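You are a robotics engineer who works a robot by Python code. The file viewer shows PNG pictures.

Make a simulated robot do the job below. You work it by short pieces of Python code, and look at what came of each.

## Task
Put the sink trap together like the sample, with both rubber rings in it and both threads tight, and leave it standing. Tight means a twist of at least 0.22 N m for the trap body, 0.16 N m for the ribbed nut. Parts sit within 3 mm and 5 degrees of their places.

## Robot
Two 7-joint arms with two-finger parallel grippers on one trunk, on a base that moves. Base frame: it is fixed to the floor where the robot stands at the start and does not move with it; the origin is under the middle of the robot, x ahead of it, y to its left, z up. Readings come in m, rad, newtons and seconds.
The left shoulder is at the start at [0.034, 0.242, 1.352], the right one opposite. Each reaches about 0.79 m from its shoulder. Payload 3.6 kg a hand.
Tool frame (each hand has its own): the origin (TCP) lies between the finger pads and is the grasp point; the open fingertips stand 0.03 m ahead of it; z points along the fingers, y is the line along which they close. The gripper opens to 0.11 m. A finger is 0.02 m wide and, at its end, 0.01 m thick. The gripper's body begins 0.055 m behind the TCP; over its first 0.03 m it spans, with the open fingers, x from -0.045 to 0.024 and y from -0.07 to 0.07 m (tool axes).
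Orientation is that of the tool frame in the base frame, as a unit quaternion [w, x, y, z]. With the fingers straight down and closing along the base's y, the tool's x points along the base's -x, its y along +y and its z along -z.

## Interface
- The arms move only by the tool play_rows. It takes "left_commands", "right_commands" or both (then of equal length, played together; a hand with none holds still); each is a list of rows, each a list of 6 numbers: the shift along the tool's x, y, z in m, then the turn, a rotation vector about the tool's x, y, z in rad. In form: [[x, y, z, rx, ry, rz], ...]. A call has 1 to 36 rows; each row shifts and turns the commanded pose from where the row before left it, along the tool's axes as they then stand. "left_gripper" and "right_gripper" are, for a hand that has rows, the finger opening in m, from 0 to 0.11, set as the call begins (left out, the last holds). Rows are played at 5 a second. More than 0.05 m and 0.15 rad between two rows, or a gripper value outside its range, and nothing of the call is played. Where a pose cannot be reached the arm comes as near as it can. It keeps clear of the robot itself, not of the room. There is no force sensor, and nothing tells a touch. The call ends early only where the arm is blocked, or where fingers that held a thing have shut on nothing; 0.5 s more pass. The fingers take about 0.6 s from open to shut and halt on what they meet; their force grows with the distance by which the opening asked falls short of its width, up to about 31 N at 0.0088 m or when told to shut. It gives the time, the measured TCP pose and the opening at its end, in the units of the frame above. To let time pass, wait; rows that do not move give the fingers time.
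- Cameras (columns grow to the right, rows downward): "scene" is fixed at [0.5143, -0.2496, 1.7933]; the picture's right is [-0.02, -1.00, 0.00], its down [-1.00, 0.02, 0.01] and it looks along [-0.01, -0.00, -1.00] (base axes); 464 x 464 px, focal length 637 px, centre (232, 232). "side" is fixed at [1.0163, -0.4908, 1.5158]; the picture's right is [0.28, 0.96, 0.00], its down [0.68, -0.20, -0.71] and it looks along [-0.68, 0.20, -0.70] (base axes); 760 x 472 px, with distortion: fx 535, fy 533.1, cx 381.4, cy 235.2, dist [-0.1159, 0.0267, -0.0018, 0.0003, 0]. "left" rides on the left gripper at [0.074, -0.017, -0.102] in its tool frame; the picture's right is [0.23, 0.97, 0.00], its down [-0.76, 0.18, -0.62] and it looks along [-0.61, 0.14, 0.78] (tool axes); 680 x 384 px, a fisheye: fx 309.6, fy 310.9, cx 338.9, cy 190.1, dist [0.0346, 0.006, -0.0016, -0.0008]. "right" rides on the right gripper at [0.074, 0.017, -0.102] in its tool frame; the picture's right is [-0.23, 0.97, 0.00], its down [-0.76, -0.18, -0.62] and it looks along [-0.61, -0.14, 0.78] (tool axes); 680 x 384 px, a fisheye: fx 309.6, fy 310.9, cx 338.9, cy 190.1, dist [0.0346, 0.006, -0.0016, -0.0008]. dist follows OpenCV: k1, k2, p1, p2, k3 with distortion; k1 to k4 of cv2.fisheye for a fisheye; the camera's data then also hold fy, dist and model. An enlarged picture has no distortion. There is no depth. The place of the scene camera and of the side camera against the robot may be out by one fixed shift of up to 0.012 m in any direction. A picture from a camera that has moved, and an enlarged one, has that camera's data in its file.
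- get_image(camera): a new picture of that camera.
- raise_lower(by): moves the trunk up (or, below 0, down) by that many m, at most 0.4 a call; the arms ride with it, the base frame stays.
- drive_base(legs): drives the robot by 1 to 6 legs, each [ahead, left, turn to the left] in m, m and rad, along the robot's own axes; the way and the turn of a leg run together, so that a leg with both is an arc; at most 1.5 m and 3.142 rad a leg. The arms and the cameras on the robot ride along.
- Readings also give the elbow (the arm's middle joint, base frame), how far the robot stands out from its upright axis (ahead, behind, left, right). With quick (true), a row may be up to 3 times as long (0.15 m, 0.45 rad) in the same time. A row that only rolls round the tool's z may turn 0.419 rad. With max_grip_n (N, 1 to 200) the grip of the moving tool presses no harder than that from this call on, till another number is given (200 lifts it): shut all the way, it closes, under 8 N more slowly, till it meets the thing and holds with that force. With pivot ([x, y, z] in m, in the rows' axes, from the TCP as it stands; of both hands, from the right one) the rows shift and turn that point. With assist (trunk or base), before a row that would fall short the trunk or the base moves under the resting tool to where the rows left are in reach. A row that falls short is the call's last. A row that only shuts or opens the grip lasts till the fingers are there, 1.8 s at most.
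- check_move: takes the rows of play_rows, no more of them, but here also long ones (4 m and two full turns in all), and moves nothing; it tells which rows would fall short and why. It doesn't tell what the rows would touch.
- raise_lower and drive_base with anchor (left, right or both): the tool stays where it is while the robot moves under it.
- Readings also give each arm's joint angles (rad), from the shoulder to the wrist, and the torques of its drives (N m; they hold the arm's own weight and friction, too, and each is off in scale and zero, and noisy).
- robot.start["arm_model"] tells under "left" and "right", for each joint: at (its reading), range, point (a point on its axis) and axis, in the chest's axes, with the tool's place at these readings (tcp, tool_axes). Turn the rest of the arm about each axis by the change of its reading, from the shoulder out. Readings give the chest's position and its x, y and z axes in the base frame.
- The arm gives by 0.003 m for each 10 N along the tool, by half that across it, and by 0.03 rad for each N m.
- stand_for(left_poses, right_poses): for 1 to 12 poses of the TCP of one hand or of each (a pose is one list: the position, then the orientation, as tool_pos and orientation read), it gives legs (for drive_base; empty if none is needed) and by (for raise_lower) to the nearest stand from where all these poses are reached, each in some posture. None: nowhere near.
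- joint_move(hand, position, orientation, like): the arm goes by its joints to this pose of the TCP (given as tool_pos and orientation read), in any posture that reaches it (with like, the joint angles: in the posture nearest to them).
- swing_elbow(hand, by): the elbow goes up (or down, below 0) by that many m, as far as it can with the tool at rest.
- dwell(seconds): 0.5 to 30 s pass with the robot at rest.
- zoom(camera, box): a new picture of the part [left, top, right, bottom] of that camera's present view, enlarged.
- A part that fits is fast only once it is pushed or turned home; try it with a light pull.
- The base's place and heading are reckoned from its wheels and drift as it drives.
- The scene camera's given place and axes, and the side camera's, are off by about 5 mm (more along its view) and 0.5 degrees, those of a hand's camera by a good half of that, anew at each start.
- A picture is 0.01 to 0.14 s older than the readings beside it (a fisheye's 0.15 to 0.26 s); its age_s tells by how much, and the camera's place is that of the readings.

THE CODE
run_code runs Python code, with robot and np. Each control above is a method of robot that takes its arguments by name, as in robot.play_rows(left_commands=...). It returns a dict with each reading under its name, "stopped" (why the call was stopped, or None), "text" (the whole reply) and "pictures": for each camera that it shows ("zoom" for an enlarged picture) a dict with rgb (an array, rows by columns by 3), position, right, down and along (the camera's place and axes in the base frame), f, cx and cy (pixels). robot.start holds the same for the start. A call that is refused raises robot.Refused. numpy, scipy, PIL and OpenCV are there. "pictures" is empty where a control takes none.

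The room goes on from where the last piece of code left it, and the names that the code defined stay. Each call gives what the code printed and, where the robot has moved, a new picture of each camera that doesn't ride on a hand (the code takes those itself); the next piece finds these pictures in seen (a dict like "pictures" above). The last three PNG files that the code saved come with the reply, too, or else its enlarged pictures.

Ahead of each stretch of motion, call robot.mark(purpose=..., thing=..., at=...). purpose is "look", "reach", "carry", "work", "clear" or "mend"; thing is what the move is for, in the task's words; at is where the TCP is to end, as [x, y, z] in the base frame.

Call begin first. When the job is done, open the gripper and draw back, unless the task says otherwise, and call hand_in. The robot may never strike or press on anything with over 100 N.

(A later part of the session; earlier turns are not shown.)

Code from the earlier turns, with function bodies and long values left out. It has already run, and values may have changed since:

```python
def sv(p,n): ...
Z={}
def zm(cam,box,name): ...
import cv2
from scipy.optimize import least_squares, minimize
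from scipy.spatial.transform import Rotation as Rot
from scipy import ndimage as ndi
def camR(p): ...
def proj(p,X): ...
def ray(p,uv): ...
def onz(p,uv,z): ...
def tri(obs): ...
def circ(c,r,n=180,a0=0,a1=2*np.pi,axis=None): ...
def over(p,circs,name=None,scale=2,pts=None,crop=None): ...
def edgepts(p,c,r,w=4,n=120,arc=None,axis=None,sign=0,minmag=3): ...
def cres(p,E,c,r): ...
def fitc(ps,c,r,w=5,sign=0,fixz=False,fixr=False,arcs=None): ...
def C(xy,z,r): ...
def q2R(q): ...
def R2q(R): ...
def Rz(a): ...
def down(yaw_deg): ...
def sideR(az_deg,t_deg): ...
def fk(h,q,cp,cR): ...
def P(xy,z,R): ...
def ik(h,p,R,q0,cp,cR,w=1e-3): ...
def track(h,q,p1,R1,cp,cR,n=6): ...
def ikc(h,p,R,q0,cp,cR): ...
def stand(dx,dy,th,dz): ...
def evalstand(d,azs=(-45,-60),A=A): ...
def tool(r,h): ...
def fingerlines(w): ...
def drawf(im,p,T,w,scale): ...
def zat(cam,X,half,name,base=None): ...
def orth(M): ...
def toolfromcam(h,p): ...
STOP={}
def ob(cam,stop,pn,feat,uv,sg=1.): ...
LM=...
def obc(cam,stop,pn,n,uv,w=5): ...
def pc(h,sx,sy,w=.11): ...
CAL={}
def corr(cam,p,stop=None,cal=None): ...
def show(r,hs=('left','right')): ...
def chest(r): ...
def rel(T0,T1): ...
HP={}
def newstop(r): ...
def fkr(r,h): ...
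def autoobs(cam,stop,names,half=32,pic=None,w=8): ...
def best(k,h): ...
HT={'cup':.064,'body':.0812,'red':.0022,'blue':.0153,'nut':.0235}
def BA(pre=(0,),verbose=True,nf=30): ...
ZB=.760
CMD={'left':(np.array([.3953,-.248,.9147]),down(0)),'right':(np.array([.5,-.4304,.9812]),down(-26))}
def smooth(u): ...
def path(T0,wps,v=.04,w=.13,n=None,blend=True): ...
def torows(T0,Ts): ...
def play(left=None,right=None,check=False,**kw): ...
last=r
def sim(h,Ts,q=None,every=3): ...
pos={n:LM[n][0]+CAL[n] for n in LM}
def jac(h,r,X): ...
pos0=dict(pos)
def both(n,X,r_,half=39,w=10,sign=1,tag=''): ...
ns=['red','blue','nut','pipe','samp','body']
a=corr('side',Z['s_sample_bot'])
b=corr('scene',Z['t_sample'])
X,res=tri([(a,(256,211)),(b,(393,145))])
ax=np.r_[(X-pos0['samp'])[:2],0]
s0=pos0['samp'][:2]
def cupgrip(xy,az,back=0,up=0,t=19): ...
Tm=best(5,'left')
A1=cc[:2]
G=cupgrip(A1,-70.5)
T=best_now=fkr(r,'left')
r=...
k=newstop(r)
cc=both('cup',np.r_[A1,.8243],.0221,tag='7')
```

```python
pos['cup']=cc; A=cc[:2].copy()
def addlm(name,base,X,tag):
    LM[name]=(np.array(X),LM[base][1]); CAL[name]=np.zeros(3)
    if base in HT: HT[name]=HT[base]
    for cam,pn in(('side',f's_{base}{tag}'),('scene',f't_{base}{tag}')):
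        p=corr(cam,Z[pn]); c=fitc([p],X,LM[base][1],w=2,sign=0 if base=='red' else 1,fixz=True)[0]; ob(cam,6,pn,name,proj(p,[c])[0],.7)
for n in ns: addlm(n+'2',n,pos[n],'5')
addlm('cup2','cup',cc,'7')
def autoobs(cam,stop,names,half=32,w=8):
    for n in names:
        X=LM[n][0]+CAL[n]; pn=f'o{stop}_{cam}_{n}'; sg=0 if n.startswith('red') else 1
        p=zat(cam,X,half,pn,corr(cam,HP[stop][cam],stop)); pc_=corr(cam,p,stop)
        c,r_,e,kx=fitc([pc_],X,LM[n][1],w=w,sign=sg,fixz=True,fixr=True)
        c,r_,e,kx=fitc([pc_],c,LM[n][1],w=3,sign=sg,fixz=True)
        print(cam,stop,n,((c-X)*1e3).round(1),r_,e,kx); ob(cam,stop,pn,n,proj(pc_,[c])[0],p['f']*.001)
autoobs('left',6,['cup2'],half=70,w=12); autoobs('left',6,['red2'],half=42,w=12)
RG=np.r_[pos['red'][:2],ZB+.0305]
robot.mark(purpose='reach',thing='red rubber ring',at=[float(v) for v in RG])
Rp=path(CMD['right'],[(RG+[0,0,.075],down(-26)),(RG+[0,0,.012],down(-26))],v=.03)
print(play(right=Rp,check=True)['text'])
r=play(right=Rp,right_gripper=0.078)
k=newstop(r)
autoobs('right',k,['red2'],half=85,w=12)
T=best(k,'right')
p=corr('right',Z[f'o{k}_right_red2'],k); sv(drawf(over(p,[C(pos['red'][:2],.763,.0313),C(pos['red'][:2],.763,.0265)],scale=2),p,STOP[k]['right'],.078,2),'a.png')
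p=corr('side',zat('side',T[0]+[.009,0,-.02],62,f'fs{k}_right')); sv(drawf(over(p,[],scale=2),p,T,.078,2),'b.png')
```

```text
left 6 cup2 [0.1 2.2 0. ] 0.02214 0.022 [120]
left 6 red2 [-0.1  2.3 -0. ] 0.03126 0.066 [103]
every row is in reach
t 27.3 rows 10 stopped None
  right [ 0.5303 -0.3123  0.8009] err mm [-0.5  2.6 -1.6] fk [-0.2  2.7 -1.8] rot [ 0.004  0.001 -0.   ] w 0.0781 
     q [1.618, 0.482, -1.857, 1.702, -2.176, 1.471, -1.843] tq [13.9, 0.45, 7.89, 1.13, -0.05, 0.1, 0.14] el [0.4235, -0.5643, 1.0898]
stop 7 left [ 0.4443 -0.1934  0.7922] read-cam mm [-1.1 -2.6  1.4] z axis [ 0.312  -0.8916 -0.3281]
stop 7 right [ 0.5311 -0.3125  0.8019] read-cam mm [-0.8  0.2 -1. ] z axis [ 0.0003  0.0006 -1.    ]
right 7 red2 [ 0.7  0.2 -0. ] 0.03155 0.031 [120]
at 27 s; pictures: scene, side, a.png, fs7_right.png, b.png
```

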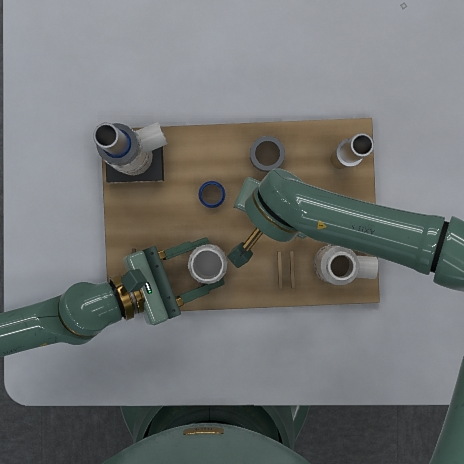

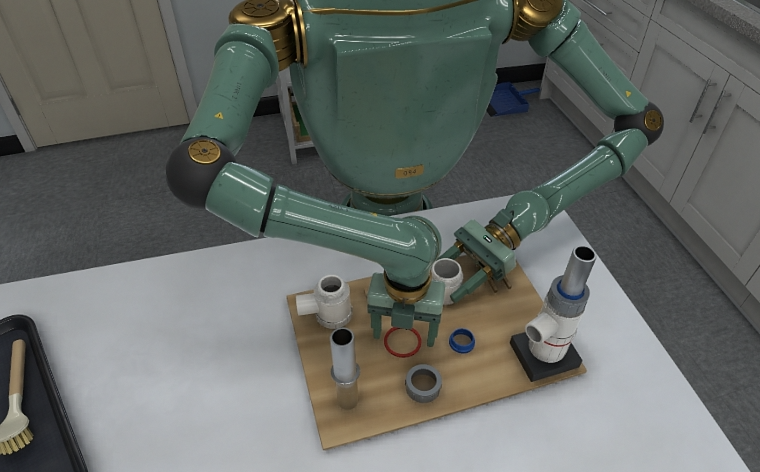

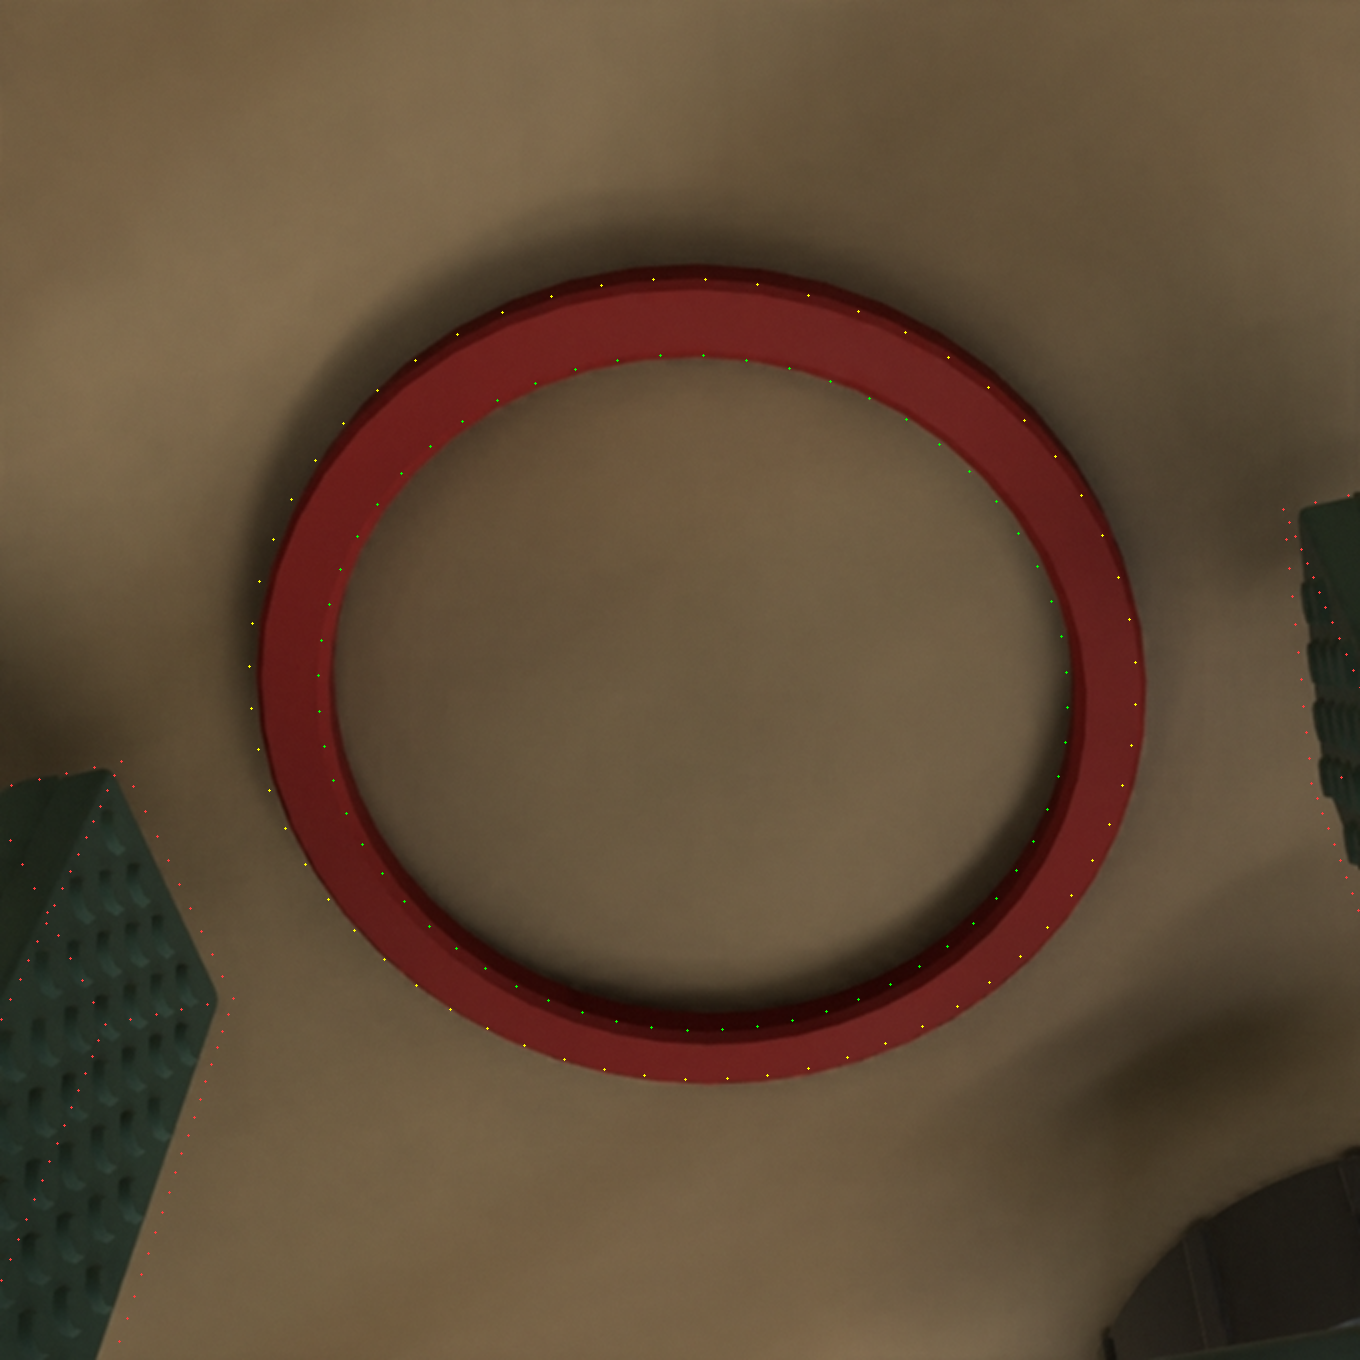

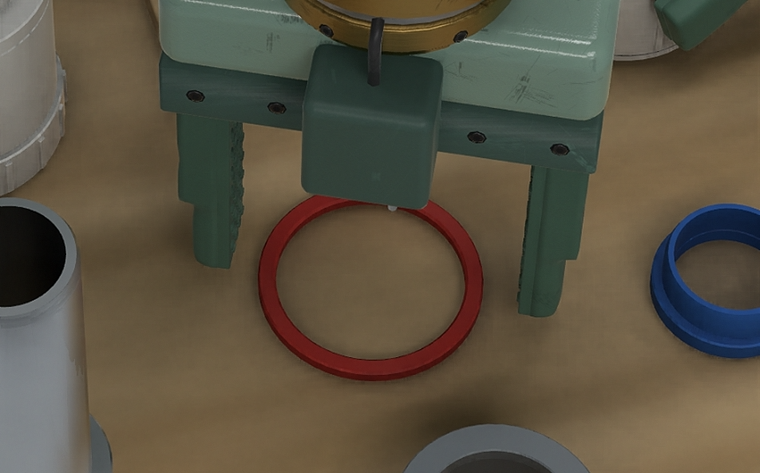

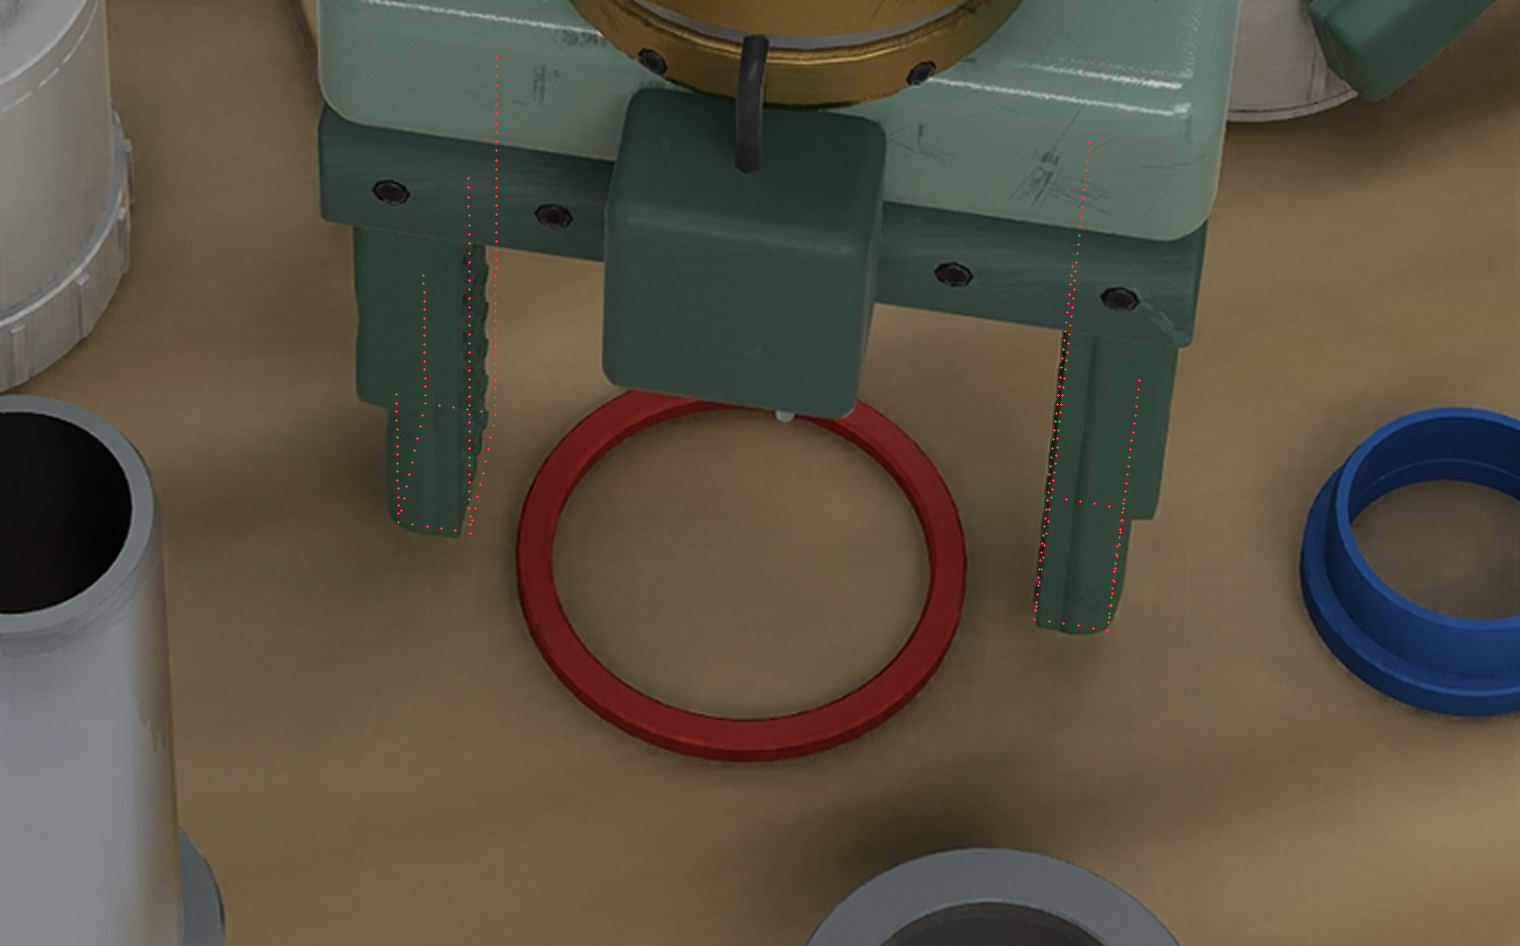

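```python
ob('side',7,'fs7_right',pc('right',-1,-1,.0781),(460/2,538/2),1.2);ob('side',7,'fs7_right',pc('right',-1,1,.0781),(1038/2,629/2),1.2)
ob('right',7,'o7_right_red2',pc('right',1,-1,.0781),(109/2,768/2),1.5);ob('right',7,'o7_right_red2',pc('right',-1,-1,.0781),(219/2,1000/2),1.5);ob('right',7,'o7_right_red2',pc('right',1,1,.0781),(1298/2,511/2),1.5)
BA(nf=10)
def est(k,h):
    t,R=STOP[k][h]; e=CAL[(k,h)]; return t+e[:3],Rot.from_rotvec(e[3:]).as_matrix()@R
def L(n): return LM[n][0]+CAL[n]
T=est(7,'right'); print(T[0],T[1][:,2],L('red2'))
tgt=L('red2')+[0,0,-.0022+.0303]; dlt=tgt-T[0]; print('delta',dlt)
r=play(right=path(CMD['right'],[(CMD['right'][0]+dlt,down(-26))],n=4))
k=newstop(r)
p=corr('side',zat('side',T[0]+[.009,0,-.02],62,f'fs{k}_right')); sv(drawf(over(p,[],scale=2),p,(tgt,down(-26)),.078,2),'b.png')
```

```text
side [-0.0086  0.0026 -0.0008  0.0017 -0.      0.006 ]
scene [-0.0122  0.0025 -0.0024 -0.0019 -0.0027  0.0006]
left [-0.0004  0.0011 -0.0016  0.0005 -0.0014  0.0024]
right [-0.0009  0.0042 -0.0039 -0.0061  0.0016 -0.0023]
shift [-0.0091  0.0022 -0.0011]
pad [-0.0002  0.0009 -0.0002]
odo [ 0.0002 -0.0026 -0.0001]
zb [0.0006]
zb sd [0.0004]
cup [ 0.5254 -0.0857  0.8256] [-0.0098 -0.0002  0.0015] [0.0003 0.0003 0.0003]
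body [ 0.4481 -0.402   0.8415] [-0.0095  0.0006 -0.0012] [0.0003 0.0003 0.0004]
pipe [ 0.6155 -0.4247  0.9337] [-0.0098  0.0012 -0.0017] [0.0004 0.0003 0.0005]
samp [ 0.6388 -0.0948  1.0064] [-0.0106  0.0006  0.0005] [0.0005 0.0005 0.0007]
red [ 0.5392 -0.3079  0.7623] [-0.0093  0.0008 -0.0002] [0.0003 0.0003 0.0004]
blue [ 0.5722 -0.2144  0.7759] [-0.0096  0.0006  0.0008] [0.0003 0.0004 0.0005]
nut [ 0.6301 -0.3067  0.7837] [-0.0096  0.001   0.0001] [0.0003 0.0003 0.0004]
red2 [ 0.5306 -0.3147  0.763 ] [-0.0002  0.0002  0.0002] [0.0003 0.0003 0.0004]
blue2 [ 0.5598 -0.2198  0.7758] [-0.0003  0.      0.0004] [0.0003 0.0003 0.0005]
nut2 [ 0.6216 -0.3097  0.7838] [-0.0003  0.0001  0.0005] [0.0003 0.0003 0.0005]
pipe2 [ 0.6122 -0.4281  0.9337] [-0.0002  0.0002  0.0001] [0.0004 0.0003 0.0005]
samp2 [ 0.6216 -0.0977  1.0064] [-0.0004 -0.0001  0.0001] [0.0005 0.0005 0.0007]
body2 [ 0.4441 -0.4129  0.8417] [-0.0002  0.0001  0.0003] [0.0004 0.0003 0.0004]
cup2 [ 0.4495 -0.212   0.8254] [-0.0003 -0.      0.    ] [0.0003 0.0003 0.0004]
[] 30.112786114669262
[ 0.5309 -0.313   0.8006] [-0.0004  0.0017 -1.    ] [ 0.5306 -0.3147  0.763 ]
delta [-0.0003 -0.0017 -0.0095]
t 28.4 rows 4 stopped None
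  right [ 0.5299 -0.315   0.7915] err mm [-0.7  1.6 -1.5] fk [-0.9  2.5 -1.8] rot [ 0.  0. -0.] w 0.0781 
     q [1.6, 0.482, -1.864, 1.693, -2.187, 1.454, -1.84] tq [13.52, 0.43, 7.75, 1.33, -0.07, 0.04, 0.14] el [0.4197, -0.5609, 1.084]
stop 8 left [ 0.4443 -0.1934  0.7922] read-cam mm [-1.1 -2.6  1.4] z axis [ 0.3122 -0.8916 -0.328 ]
stop 8 right [ 0.5303 -0.315   0.7918] read-cam mm [-0.4 -0.  -0.3] z axis [ 0.0003 -0.0004 -1.    ]
at 28 s; pictures: scene, side, fs8_right.png, b.png
```

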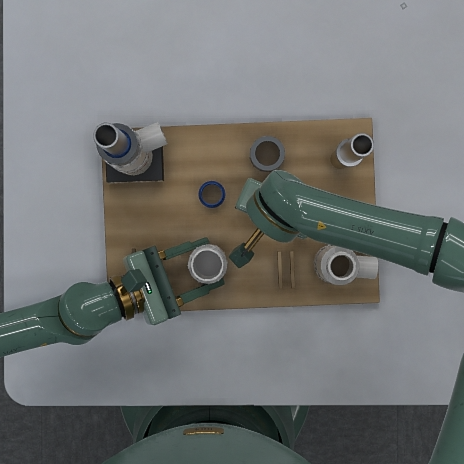

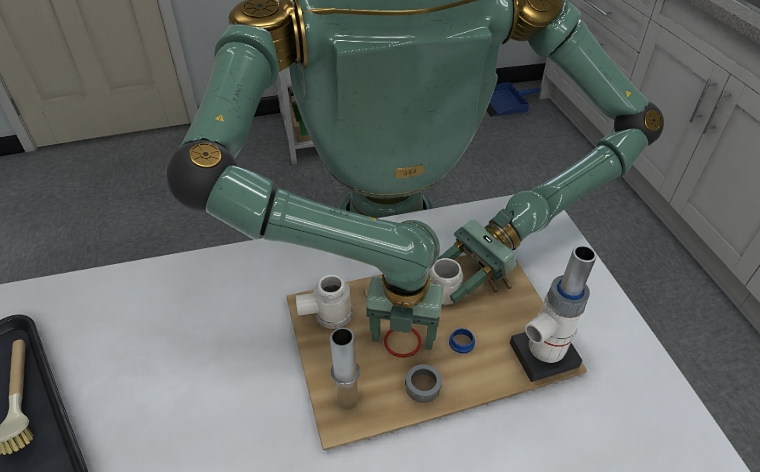

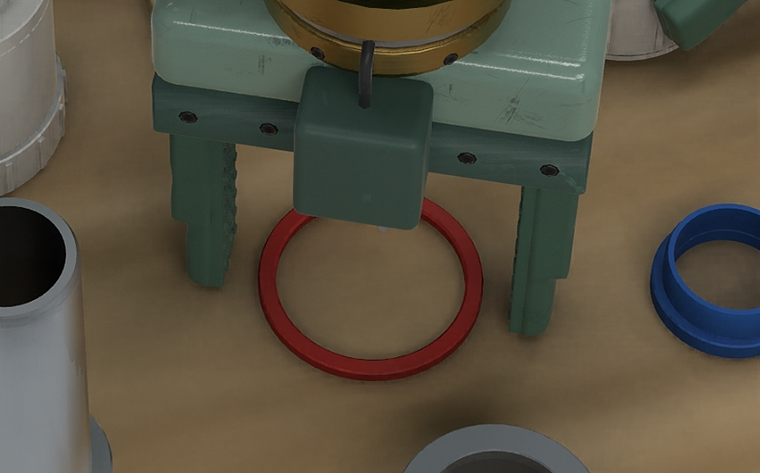

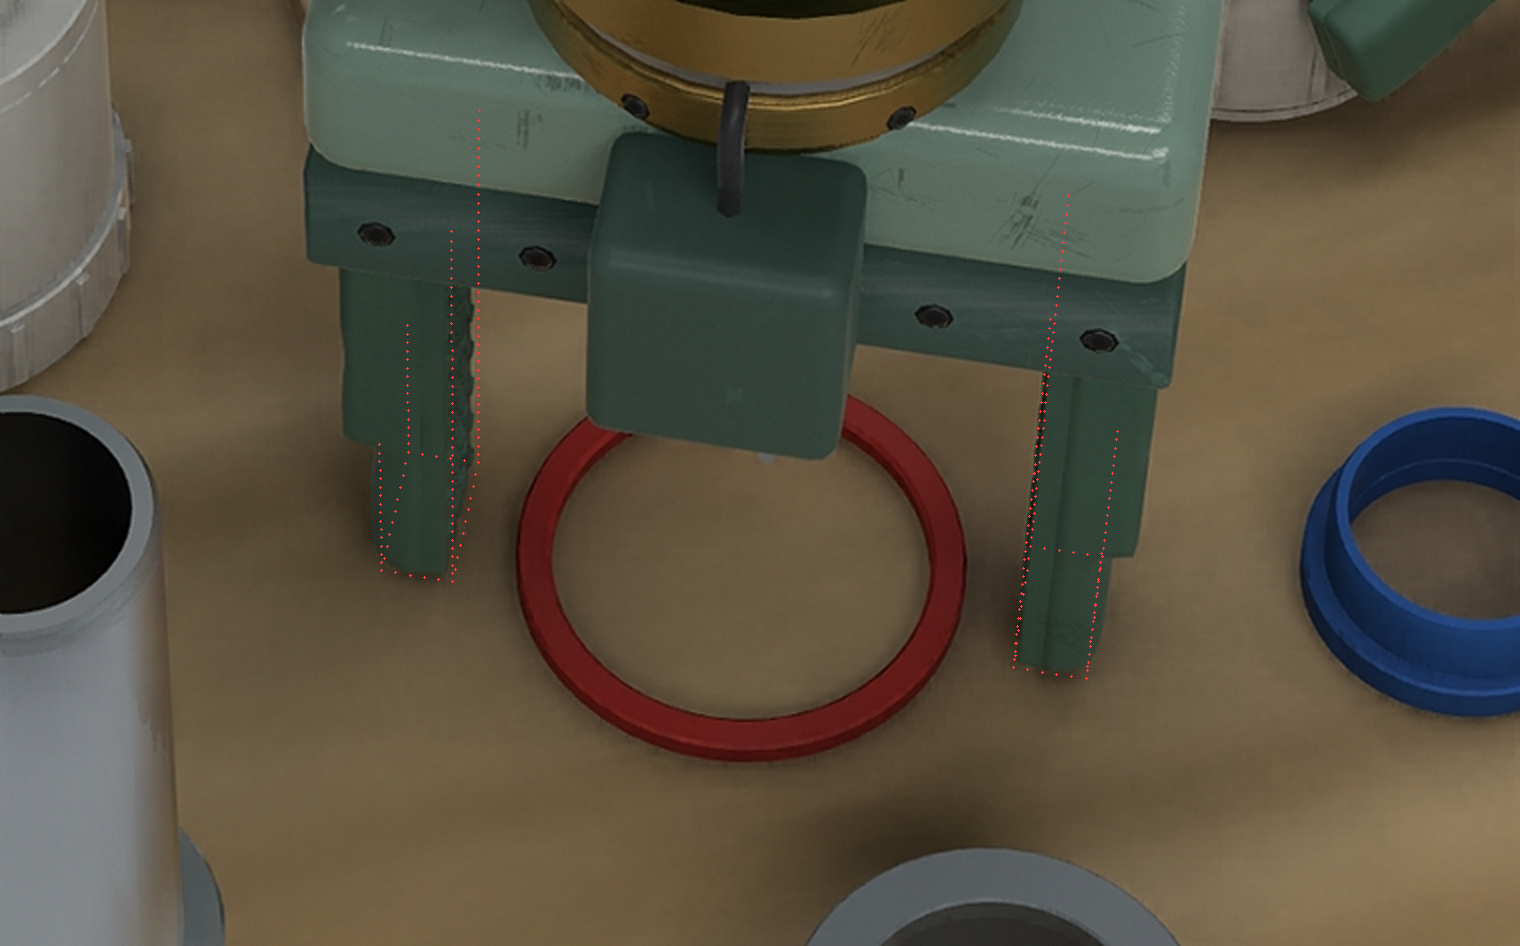

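```python
def shift(h,d,R=None): return (CMD[h][0]+np.array(d,float),CMD[h][1] if R is None else R)
r=play(right=[shift('right',[.0003,0,-.0006])]*6,right_gripper=0.05,max_grip_n=10)
if .057<r['right_gripper_width']<.065:
    redcmd=CMD['right'][0].copy()
    robot.mark(purpose='carry',thing='red rubber ring',at=[float(A[0]),float(A[1]),.84])
    r=play(right=path(CMD['right'],[shift('right',[0,0,.06])],v=.015))
k=newstop(r)
T=best(k,'right')
p=corr('side',zat('side',T[0]+[.009,0,-.02],62,f'fs{k}_right'))
sv(np.vstack([HP[k]['left']['rgb'],HP[k]['right']['rgb']]),'a.png')
```

```text
t 31.0 rows 6 stopped None
  right [ 0.5295 -0.3156  0.7906] err mm [-1.4  1.  -1.8] fk [ 0.2  2.  -2. ] rot [ 0.001  0.004 -0.002] w 0.0614 
     q [1.599, 0.48, -1.864, 1.684, -2.182, 1.454, -1.847] tq [13.9, -0.03, 7.76, 1.16, 0.01, 0.09, 0.1] el [0.4197, -0.5609, 1.084]
t 32.7 rows 7 stopped None
  right [ 0.5306 -0.3142  0.8515] err mm [-0.3  2.4 -0.9] fk [ 0.1  1.7 -1.1] rot [ 0.003  0.003 -0.002] w 0.0614 
     q [1.724, 0.513, -1.833, 1.77, -2.114, 1.552, -1.871] tq [13.58, -0.54, 7.91, 0.33, 0.07, 0.15, 0.03] el [0.4219, -0.5727, 1.1212]
stop 9 left [ 0.4443 -0.1934  0.7922] read-cam mm [-1.1 -2.6  1.4] z axis [ 0.3121 -0.8916 -0.328 ]
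stop 9 right [ 0.5318 -0.3146  0.8515] read-cam mm [-1.2  0.4  0. ] z axis [-0.0033  0.0007 -1.    ]
at 33 s; pictures: scene, side, fs9_right.png, a.png
```

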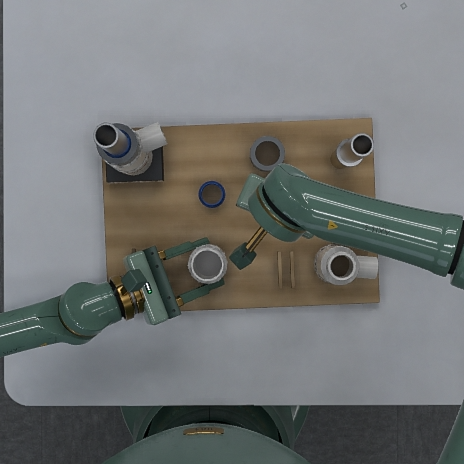

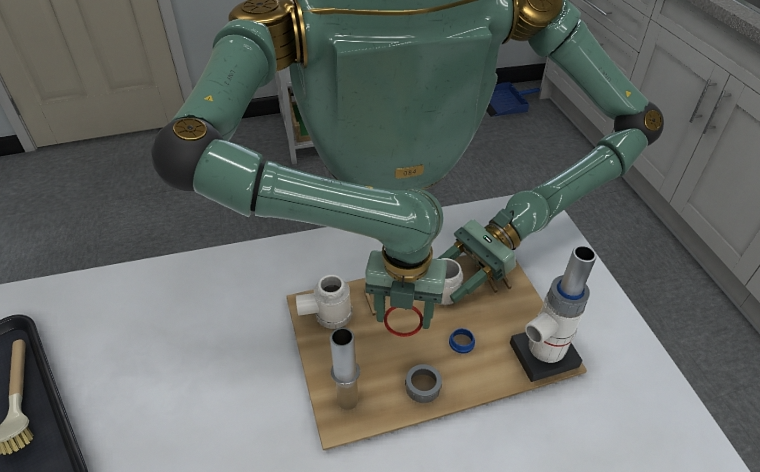

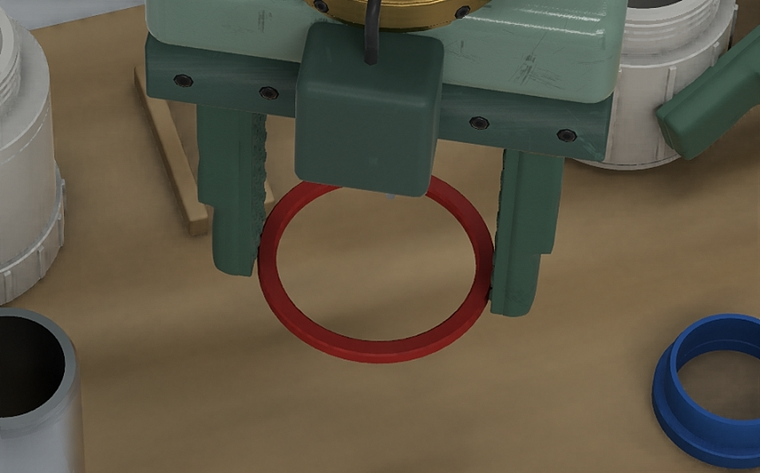

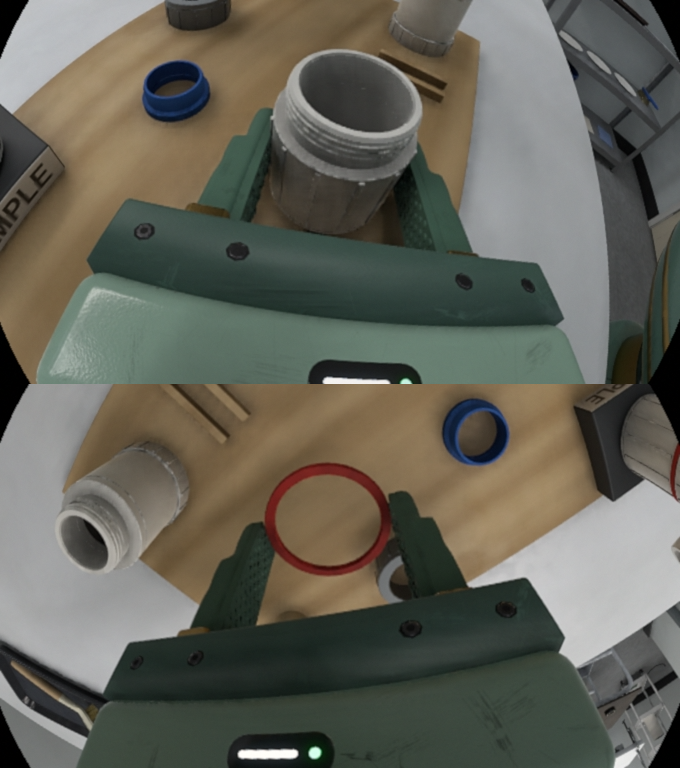

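```python
def fit3(ps,c,r,axis=(0,0,1.),w=6,sign=0,arcs=None,fixr=False,sa=None):
    c=np.array(c,float); ax=np.array(axis,float)/axis[2]; r0=r; ax0=ax.copy()
    for ww in(w,w*.6,2.5):
        Es=[edgepts(p,c,r,ww,sign=sign,axis=ax,arc=arcs[i] if arcs else None) for i,p in enumerate(ps)]
        def f(x):
            n=np.r_[x[4:6],1.]; n/=np.linalg.norm(n); o=[]
            for p,E in zip(ps,Es):
                if not len(E): continue
                d=ray(p,E); t=((x[:3]-p['position'])@n)/(d@n); X=p['position']+d*t[:,None]; o.append((np.linalg.norm(X-x[:3],axis=1)-x[3])*1e3)
            if fixr: o.append([(x[3]-r0)*1e5]*30)
            if sa: o.append((x[4:6]-ax0[:2])/sa*.1)
            return np.concatenate(o)
        s=least_squares(f,np.r_[c,r,ax[:2]],loss='cauchy',f_scale=.2,x_scale=[1e-3]*4+[.02]*2); c=s.x[:3];r=s.x[3];ax=np.r_[s.x[4:6],1]
    return c,round(r,5),ax,round(float(np.median(np.abs(s.fun))),3),[len(E) for E in Es]
def handpic(h,k,X,half,name):
    return corr(h,zat(h,X,half,name,corr(h,HP[k][h],k)),k)
Tc=STOP[9]['right']; X=Tc[0]+Tc[1]@[0,0,.0285]
ph=handpic('right',9,X,75,'h9')
f=fit3([ph,p],X,.0315); print(f,Tc[1].T@(f[0]-Tc[0]))
f=fit3([ph],X,.0315,fixr=True); print(f,Tc[1].T@(f[0]-Tc[0]))
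f=fitc([ph],X,.0315,fixz=True,w=8); print(f,Tc[1].T@(f[0]-Tc[0]))
offR=np.array([-.0003,.0019,-.0013])  # measured minus commanded
A=L('cup2')[:2]; ZC=L('cup2')[2]
tgt=np.r_[A,ZC+.005+.0305]
Rp=path(CMD['right'],[(np.r_[A+.35*(CMD['right'][0][:2]-A),tgt[2]+.012]-offR,down(-26)),(tgt-offR,down(-26))],v=.022)
if np.abs(fit3([ph,p],X,.0315)[2][:2]).max()<.08:
    r=play(right=Rp); k=newstop(r)
    ps=corr('side',zat('side',np.r_[A+[.009,0],ZC],62,f'fs{k}_right'))
    ph=handpic('right',k,np.r_[A,ZC+.003],80,f'hr{k}'); pl=handpic('left',k,np.r_[A,ZC+.003],95,f'hl{k}')
```

```text
(array([ 0.5318, -0.3153,  0.8233]), np.float64(0.03155), array([ 0.0082, -0.0253,  1.    ]), 0.088, [117, 100]) [-0.0004 -0.0007  0.0282]
(array([ 0.5313, -0.3144,  0.8229]), np.float64(0.0315), array([-0.0275,  0.0229,  1.    ]), 0.045, [118]) [ 0.0005 -0.0001  0.0286]
(array([ 0.5315, -0.3146,  0.823 ]), np.float64(0.03183), 0.094, [108]) [ 0.0002 -0.0002  0.0285]
t 35.0 rows 9 stopped None
  right [ 0.4496 -0.2132  0.8602] err mm [-0.2  0.7 -2. ] fk [-0.1  1.3 -1.5] rot [ 0.001  0.004 -0.002] w 0.0614 
     q [1.691, 0.262, -1.782, 1.895, -2.201, 1.646, -1.527] tq [12.7, 0.04, 8.25, 1.2, 0.07, 0.02, 0.04] el [0.4463, -0.4983, 1.1105]
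stop 10 left [ 0.4443 -0.1935  0.7922] read-cam mm [-1.1 -2.5  1.4] z axis [ 0.3121 -0.8917 -0.328 ]
stop 10 right [ 0.4494 -0.2134  0.8615] read-cam mm [ 0.2  0.2 -1.3] z axis [-0.0027  0.0005 -1.    ]
at 35 s; pictures: scene, side, fs10_right.png, hr10.png, hl10.png
```

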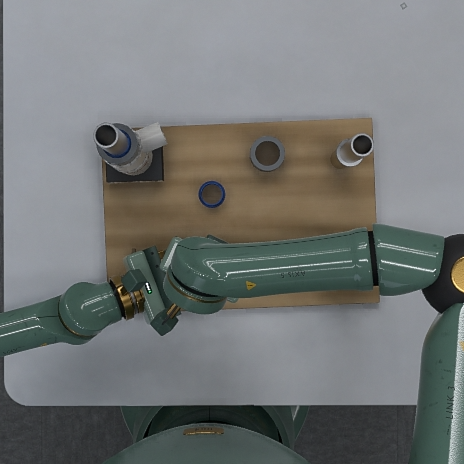

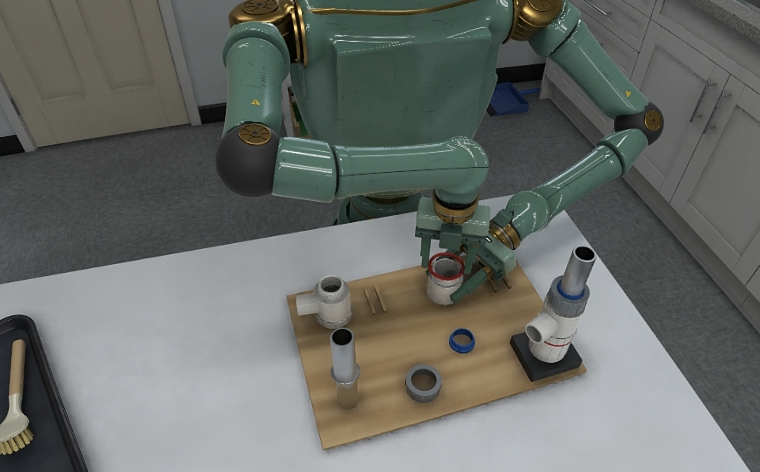

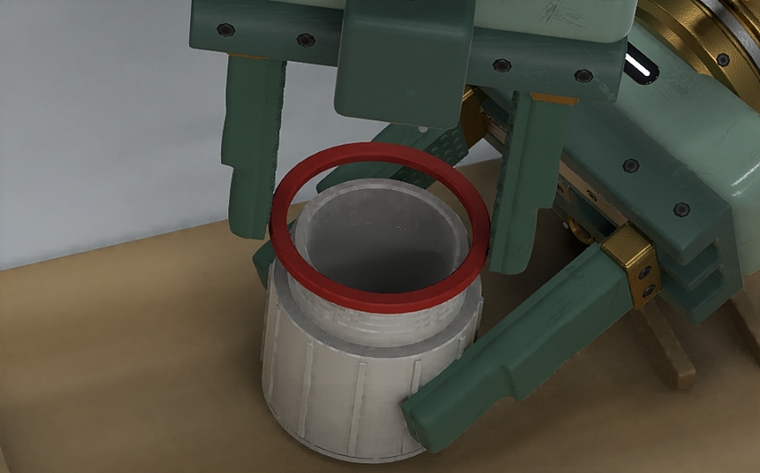

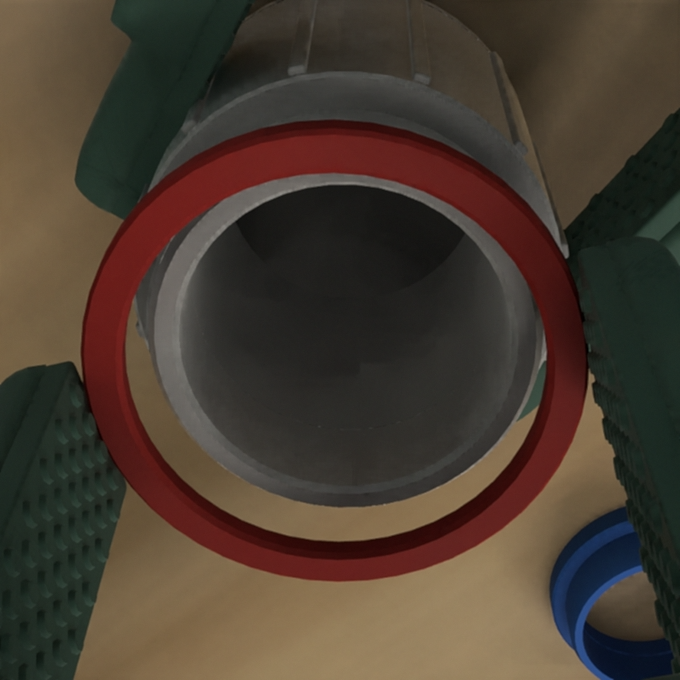

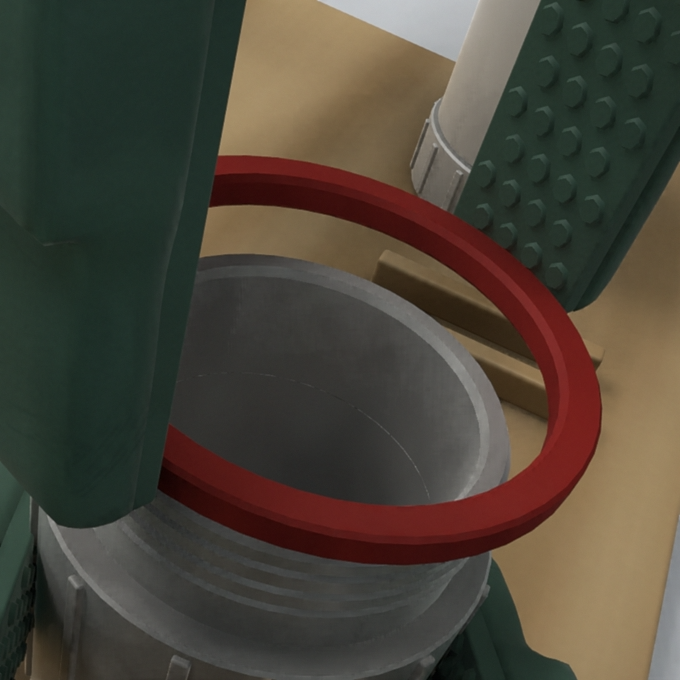

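```python
def colmask(p,col):
    a=ndi.gaussian_filter(p['rgb'].astype(float),(.7,.7,0))+4
    s=(a[...,0]/np.maximum(a[...,1],a[...,2])>1.9) if col=='red' else ((a[...,2]/a[...,0]>1.7)&(a[...,2]>a[...,1]*1.25))
    s=ndi.binary_opening(s,iterations=2)
    cs,_=cv2.findContours(s.astype(np.uint8),cv2.RETR_LIST,cv2.CHAIN_APPROX_NONE)
    return np.vstack([c[:,0] for c in cs if len(c)>60])[::3]+.5
def radial(p,E,c,zs):
    return np.stack([np.linalg.norm(onz(p,E,c[2]+z)[:,:2]-c[:2],axis=1) for z in zs],1)
def fitsolid(ps,c,outer,inner,col,fixz=False):
    Es=[colmask(p,col) for p in ps]; c0=np.array(c); o=np.array(outer); i=np.array(inner)
    def f(x):
        out=[]
        for p,E in zip(ps,Es):
            a=(radial(p,E,x,o[:,0])-o[:,1]).min(1)-x[3]; b=(radial(p,E,x,i[:,0])-i[:,1]).max(1)-x[4]
            out.append(np.where(np.abs(a)<np.abs(b),a,b)*1e3)
        if fixz: out.append([(x[2]-c0[2])*1e4]*300)
        return np.concatenate(out)
    x=np.r_[c0,0,0]
    for fs in(1.,.2): s=least_squares(f,x,loss='cauchy',f_scale=fs,x_scale=1e-3); x=s.x
    return x[:3],(x[3:]*1e3).round(2),round(float(np.median(np.abs(s.fun))),3)
REDO=[(0,.0311),(.0025,.0314),(.003,.031)];REDI=[(.0003,.0266),(.002,.0263),(.003,.0267)]
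def align(p,c,r_,sign=1,w=8,arcs=None):
    f=fitc([p],c,r_,w=w,sign=sign,fixz=True,fixr=True,arcs=arcs); q=dict(p); q['position']=p['position']+(np.array(c)-f[0]); print('  align',((np.array(c)-f[0])*1e3).round(2),f[2:]); return q
def leftfix(name):
    # the left hand has not moved since stop 6: use that stop's solved place
    p=dict(corr('left',Z[name],6)); return p
cupc=L('cup2')
ps2=align(ps,cupc,.0221); pl2=leftfix('hl10'); ph2=align(ph,cupc,.0221)
X=np.r_[A,ZC+.005]
print('cup',cupc)
for nm,pp in[('all',[ps2,pl2,ph2]),('side+left',[ps2,pl2]),('side+right',[ps2,ph2]),('left+right',[pl2,ph2])]:
    f=fitsolid(pp,X,REDO,REDI,'red'); print(nm,((f[0]-cupc)*1e3).round(2),f[1:])
    if nm=='all': rc=f[0]
cs=[(cupc,.0221),(cupc,.0245),(rc+[0,0,.003],.031),(rc+[0,0,.003],.0268)]
sv(np.hstack([over(pl2,cs,scale=1),over(ph2,cs,scale=1)]),'a.png')
```

```text
align [-1.47  0.59  0.  ] (0.069, [76])
  align [-0.3 -0.3  0. ] (0.024, [48])
cup [ 0.4495 -0.212   0.8254]
all [-0.4  -2.    4.43] (array([0.42, 0.21]), 0.12)
side+left [-0.89 -0.23  5.73] (array([-0.14, -0.41]), 0.233)
side+right [-1.15 -1.28  6.34] (array([-0.1 , -0.14]), 0.1)
left+right [-0.36 -2.08  4.33] (array([0.44, 0.23]), 0.075)
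at 35 s; pictures: a.png
```

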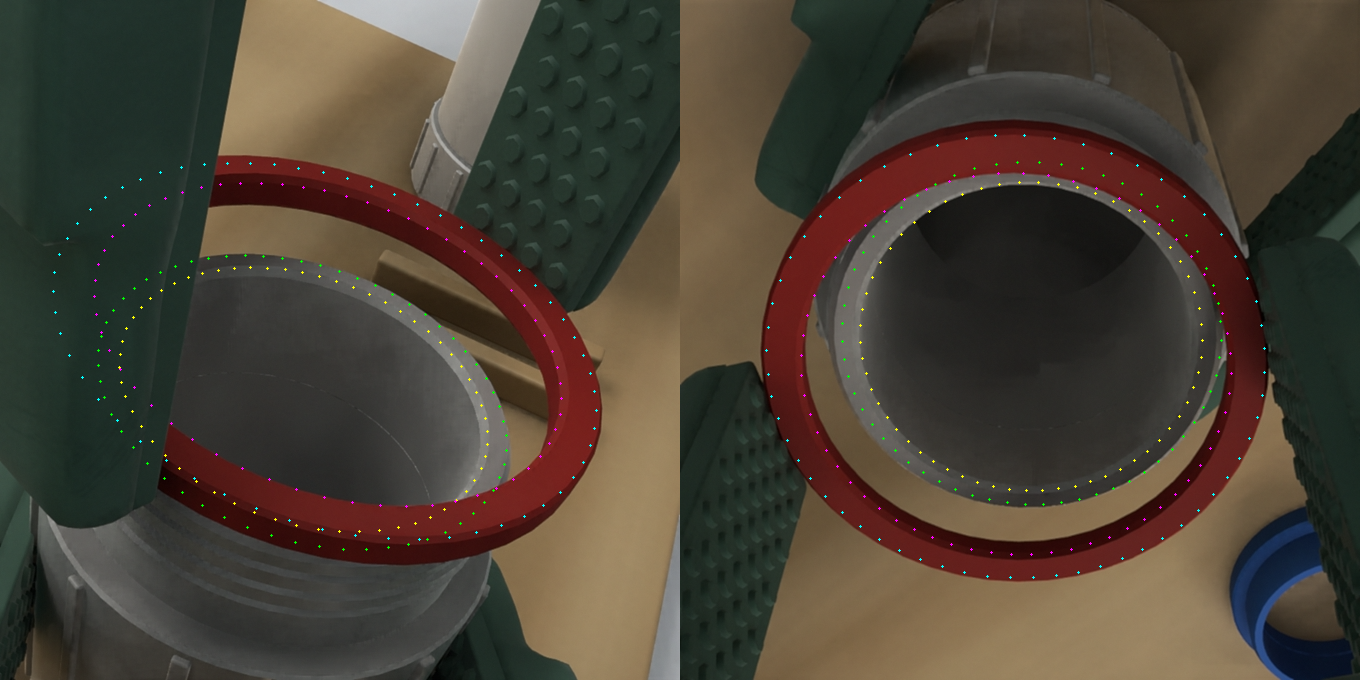

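```python
for nm,pp in[('all',[ps,pl2,ph2]),('side+left',[ps,pl2]),('side+right',[ps,ph2]),('side+right0',[ps,ph])]:
    f=fitsolid(pp,X,REDO,REDI,'red'); print(nm,((f[0]-cupc)*1e3).round(2),f[1:])
    if nm=='all': rc=f[0]
cs=[(cupc,.0221),(cupc-[0,0,.016],.030),(rc+[0,0,.003],.031),(rc+[0,0,.003],.0268)]
over(ps,cs,'a.png',scale=4,crop=[240,120,520,380]);
```

```text
all [-0.44 -1.92  4.55] (array([0.39, 0.19]), 0.135)
side+left [-0.51 -0.95  5.09] (array([ 0.02, -0.11]), 0.118)
side+right [-0.73 -1.68  5.3 ] (array([0.15, 0.06]), 0.103)
side+right0 [-0.46 -1.36  5.38] (array([0.11, 0.04]), 0.108)
at 35 s; pictures: a.png
```

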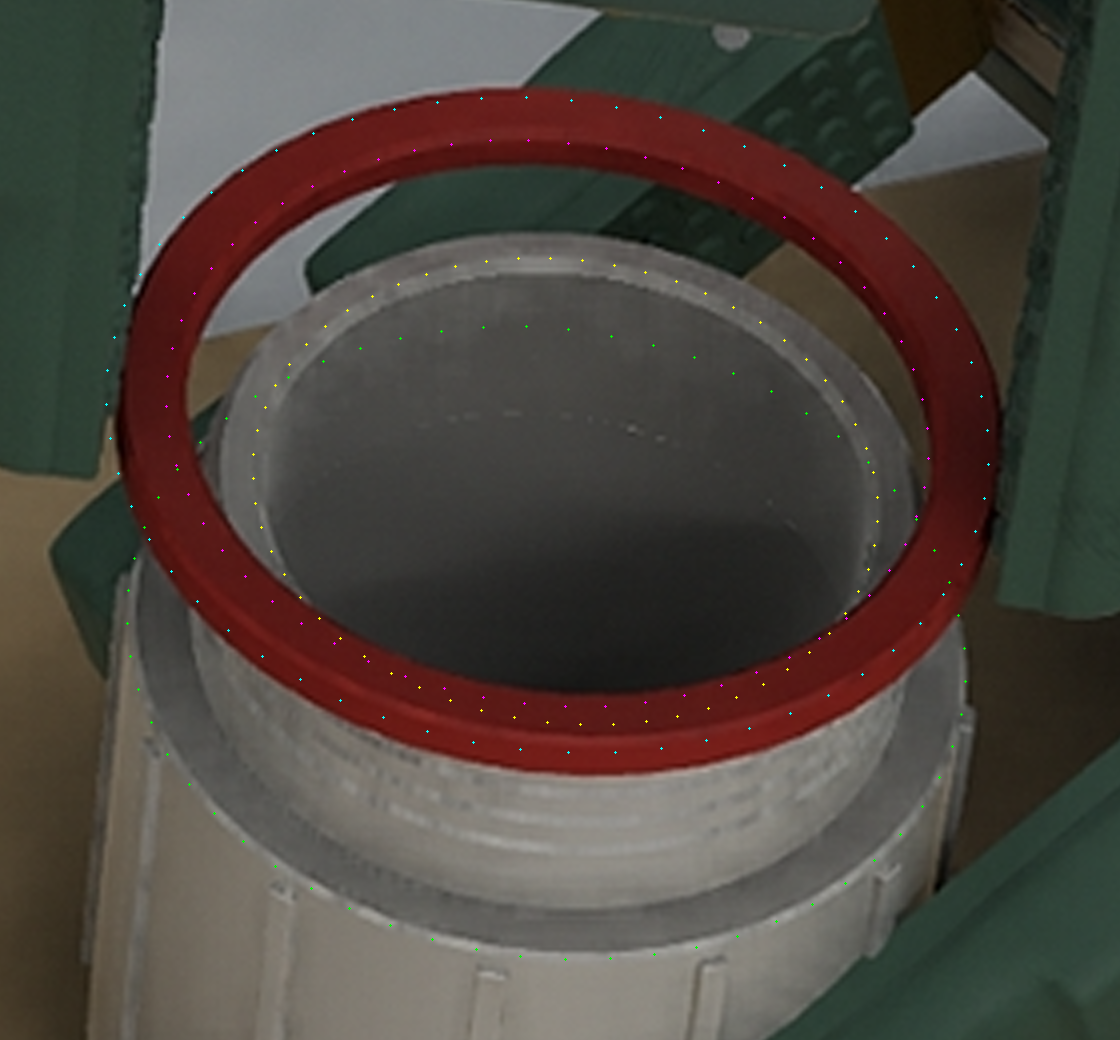

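```python
def descend(dxy,zs): return [shift('right',[dxy[0],dxy[1],-z]) for z in zs]
r=play(right=descend([.0005,.0011],[.001,.003,.0055,.0085,.012,.0155,.0185,.0205]))
def look(zc,hr=80,hl=95,side=62):
    global k,ps,ph,pl
    k=newstop(last)
    ps=corr('side',zat('side',np.r_[A+[.009,0],zc],side,f'fs{k}_right'))
    ph=handpic('right',k,np.r_[A,zc],hr,f'hr{k}'); handpic('left',k,np.r_[A,zc],hl,f'hl{k}'); pl=leftfix(f'hl{k}')
look(ZC-.01)
f=fitsolid([ps,pl],np.r_[A,ZC-.015],REDO,REDI,'red'); print(((f[0]-cupc)*1e3).round(2),f[1:])
```

```text
t 36.8 rows 8 stopped None
  right [ 0.4493 -0.2134  0.8398] err mm [-1.  -0.6 -1.9] fk [-0.5  1.4 -1.4] rot [-0.001  0.004 -0.   ] w 0.0614 
     q [1.655, 0.251, -1.81, 1.871, -2.231, 1.613, -1.518] tq [12.29, -0.19, 7.75, 1.27, 0.05, 0.09, 0.14] el [0.4445, -0.4939, 1.0991]
stop 11 left [ 0.4443 -0.1934  0.7921] read-cam mm [-1.1 -2.6  1.5] z axis [ 0.3122 -0.8917 -0.3277]
stop 11 right [ 0.4501 -0.2127  0.8408] read-cam mm [-0.8 -0.7 -1. ] z axis [-0.005  0.    -1.   ]
[  0.53  -0.3  -14.91] (array([0.15, 0.03]), 0.094)
at 37 s; pictures: scene, side, fs11_right.png, hr11.png, hl11.png
```

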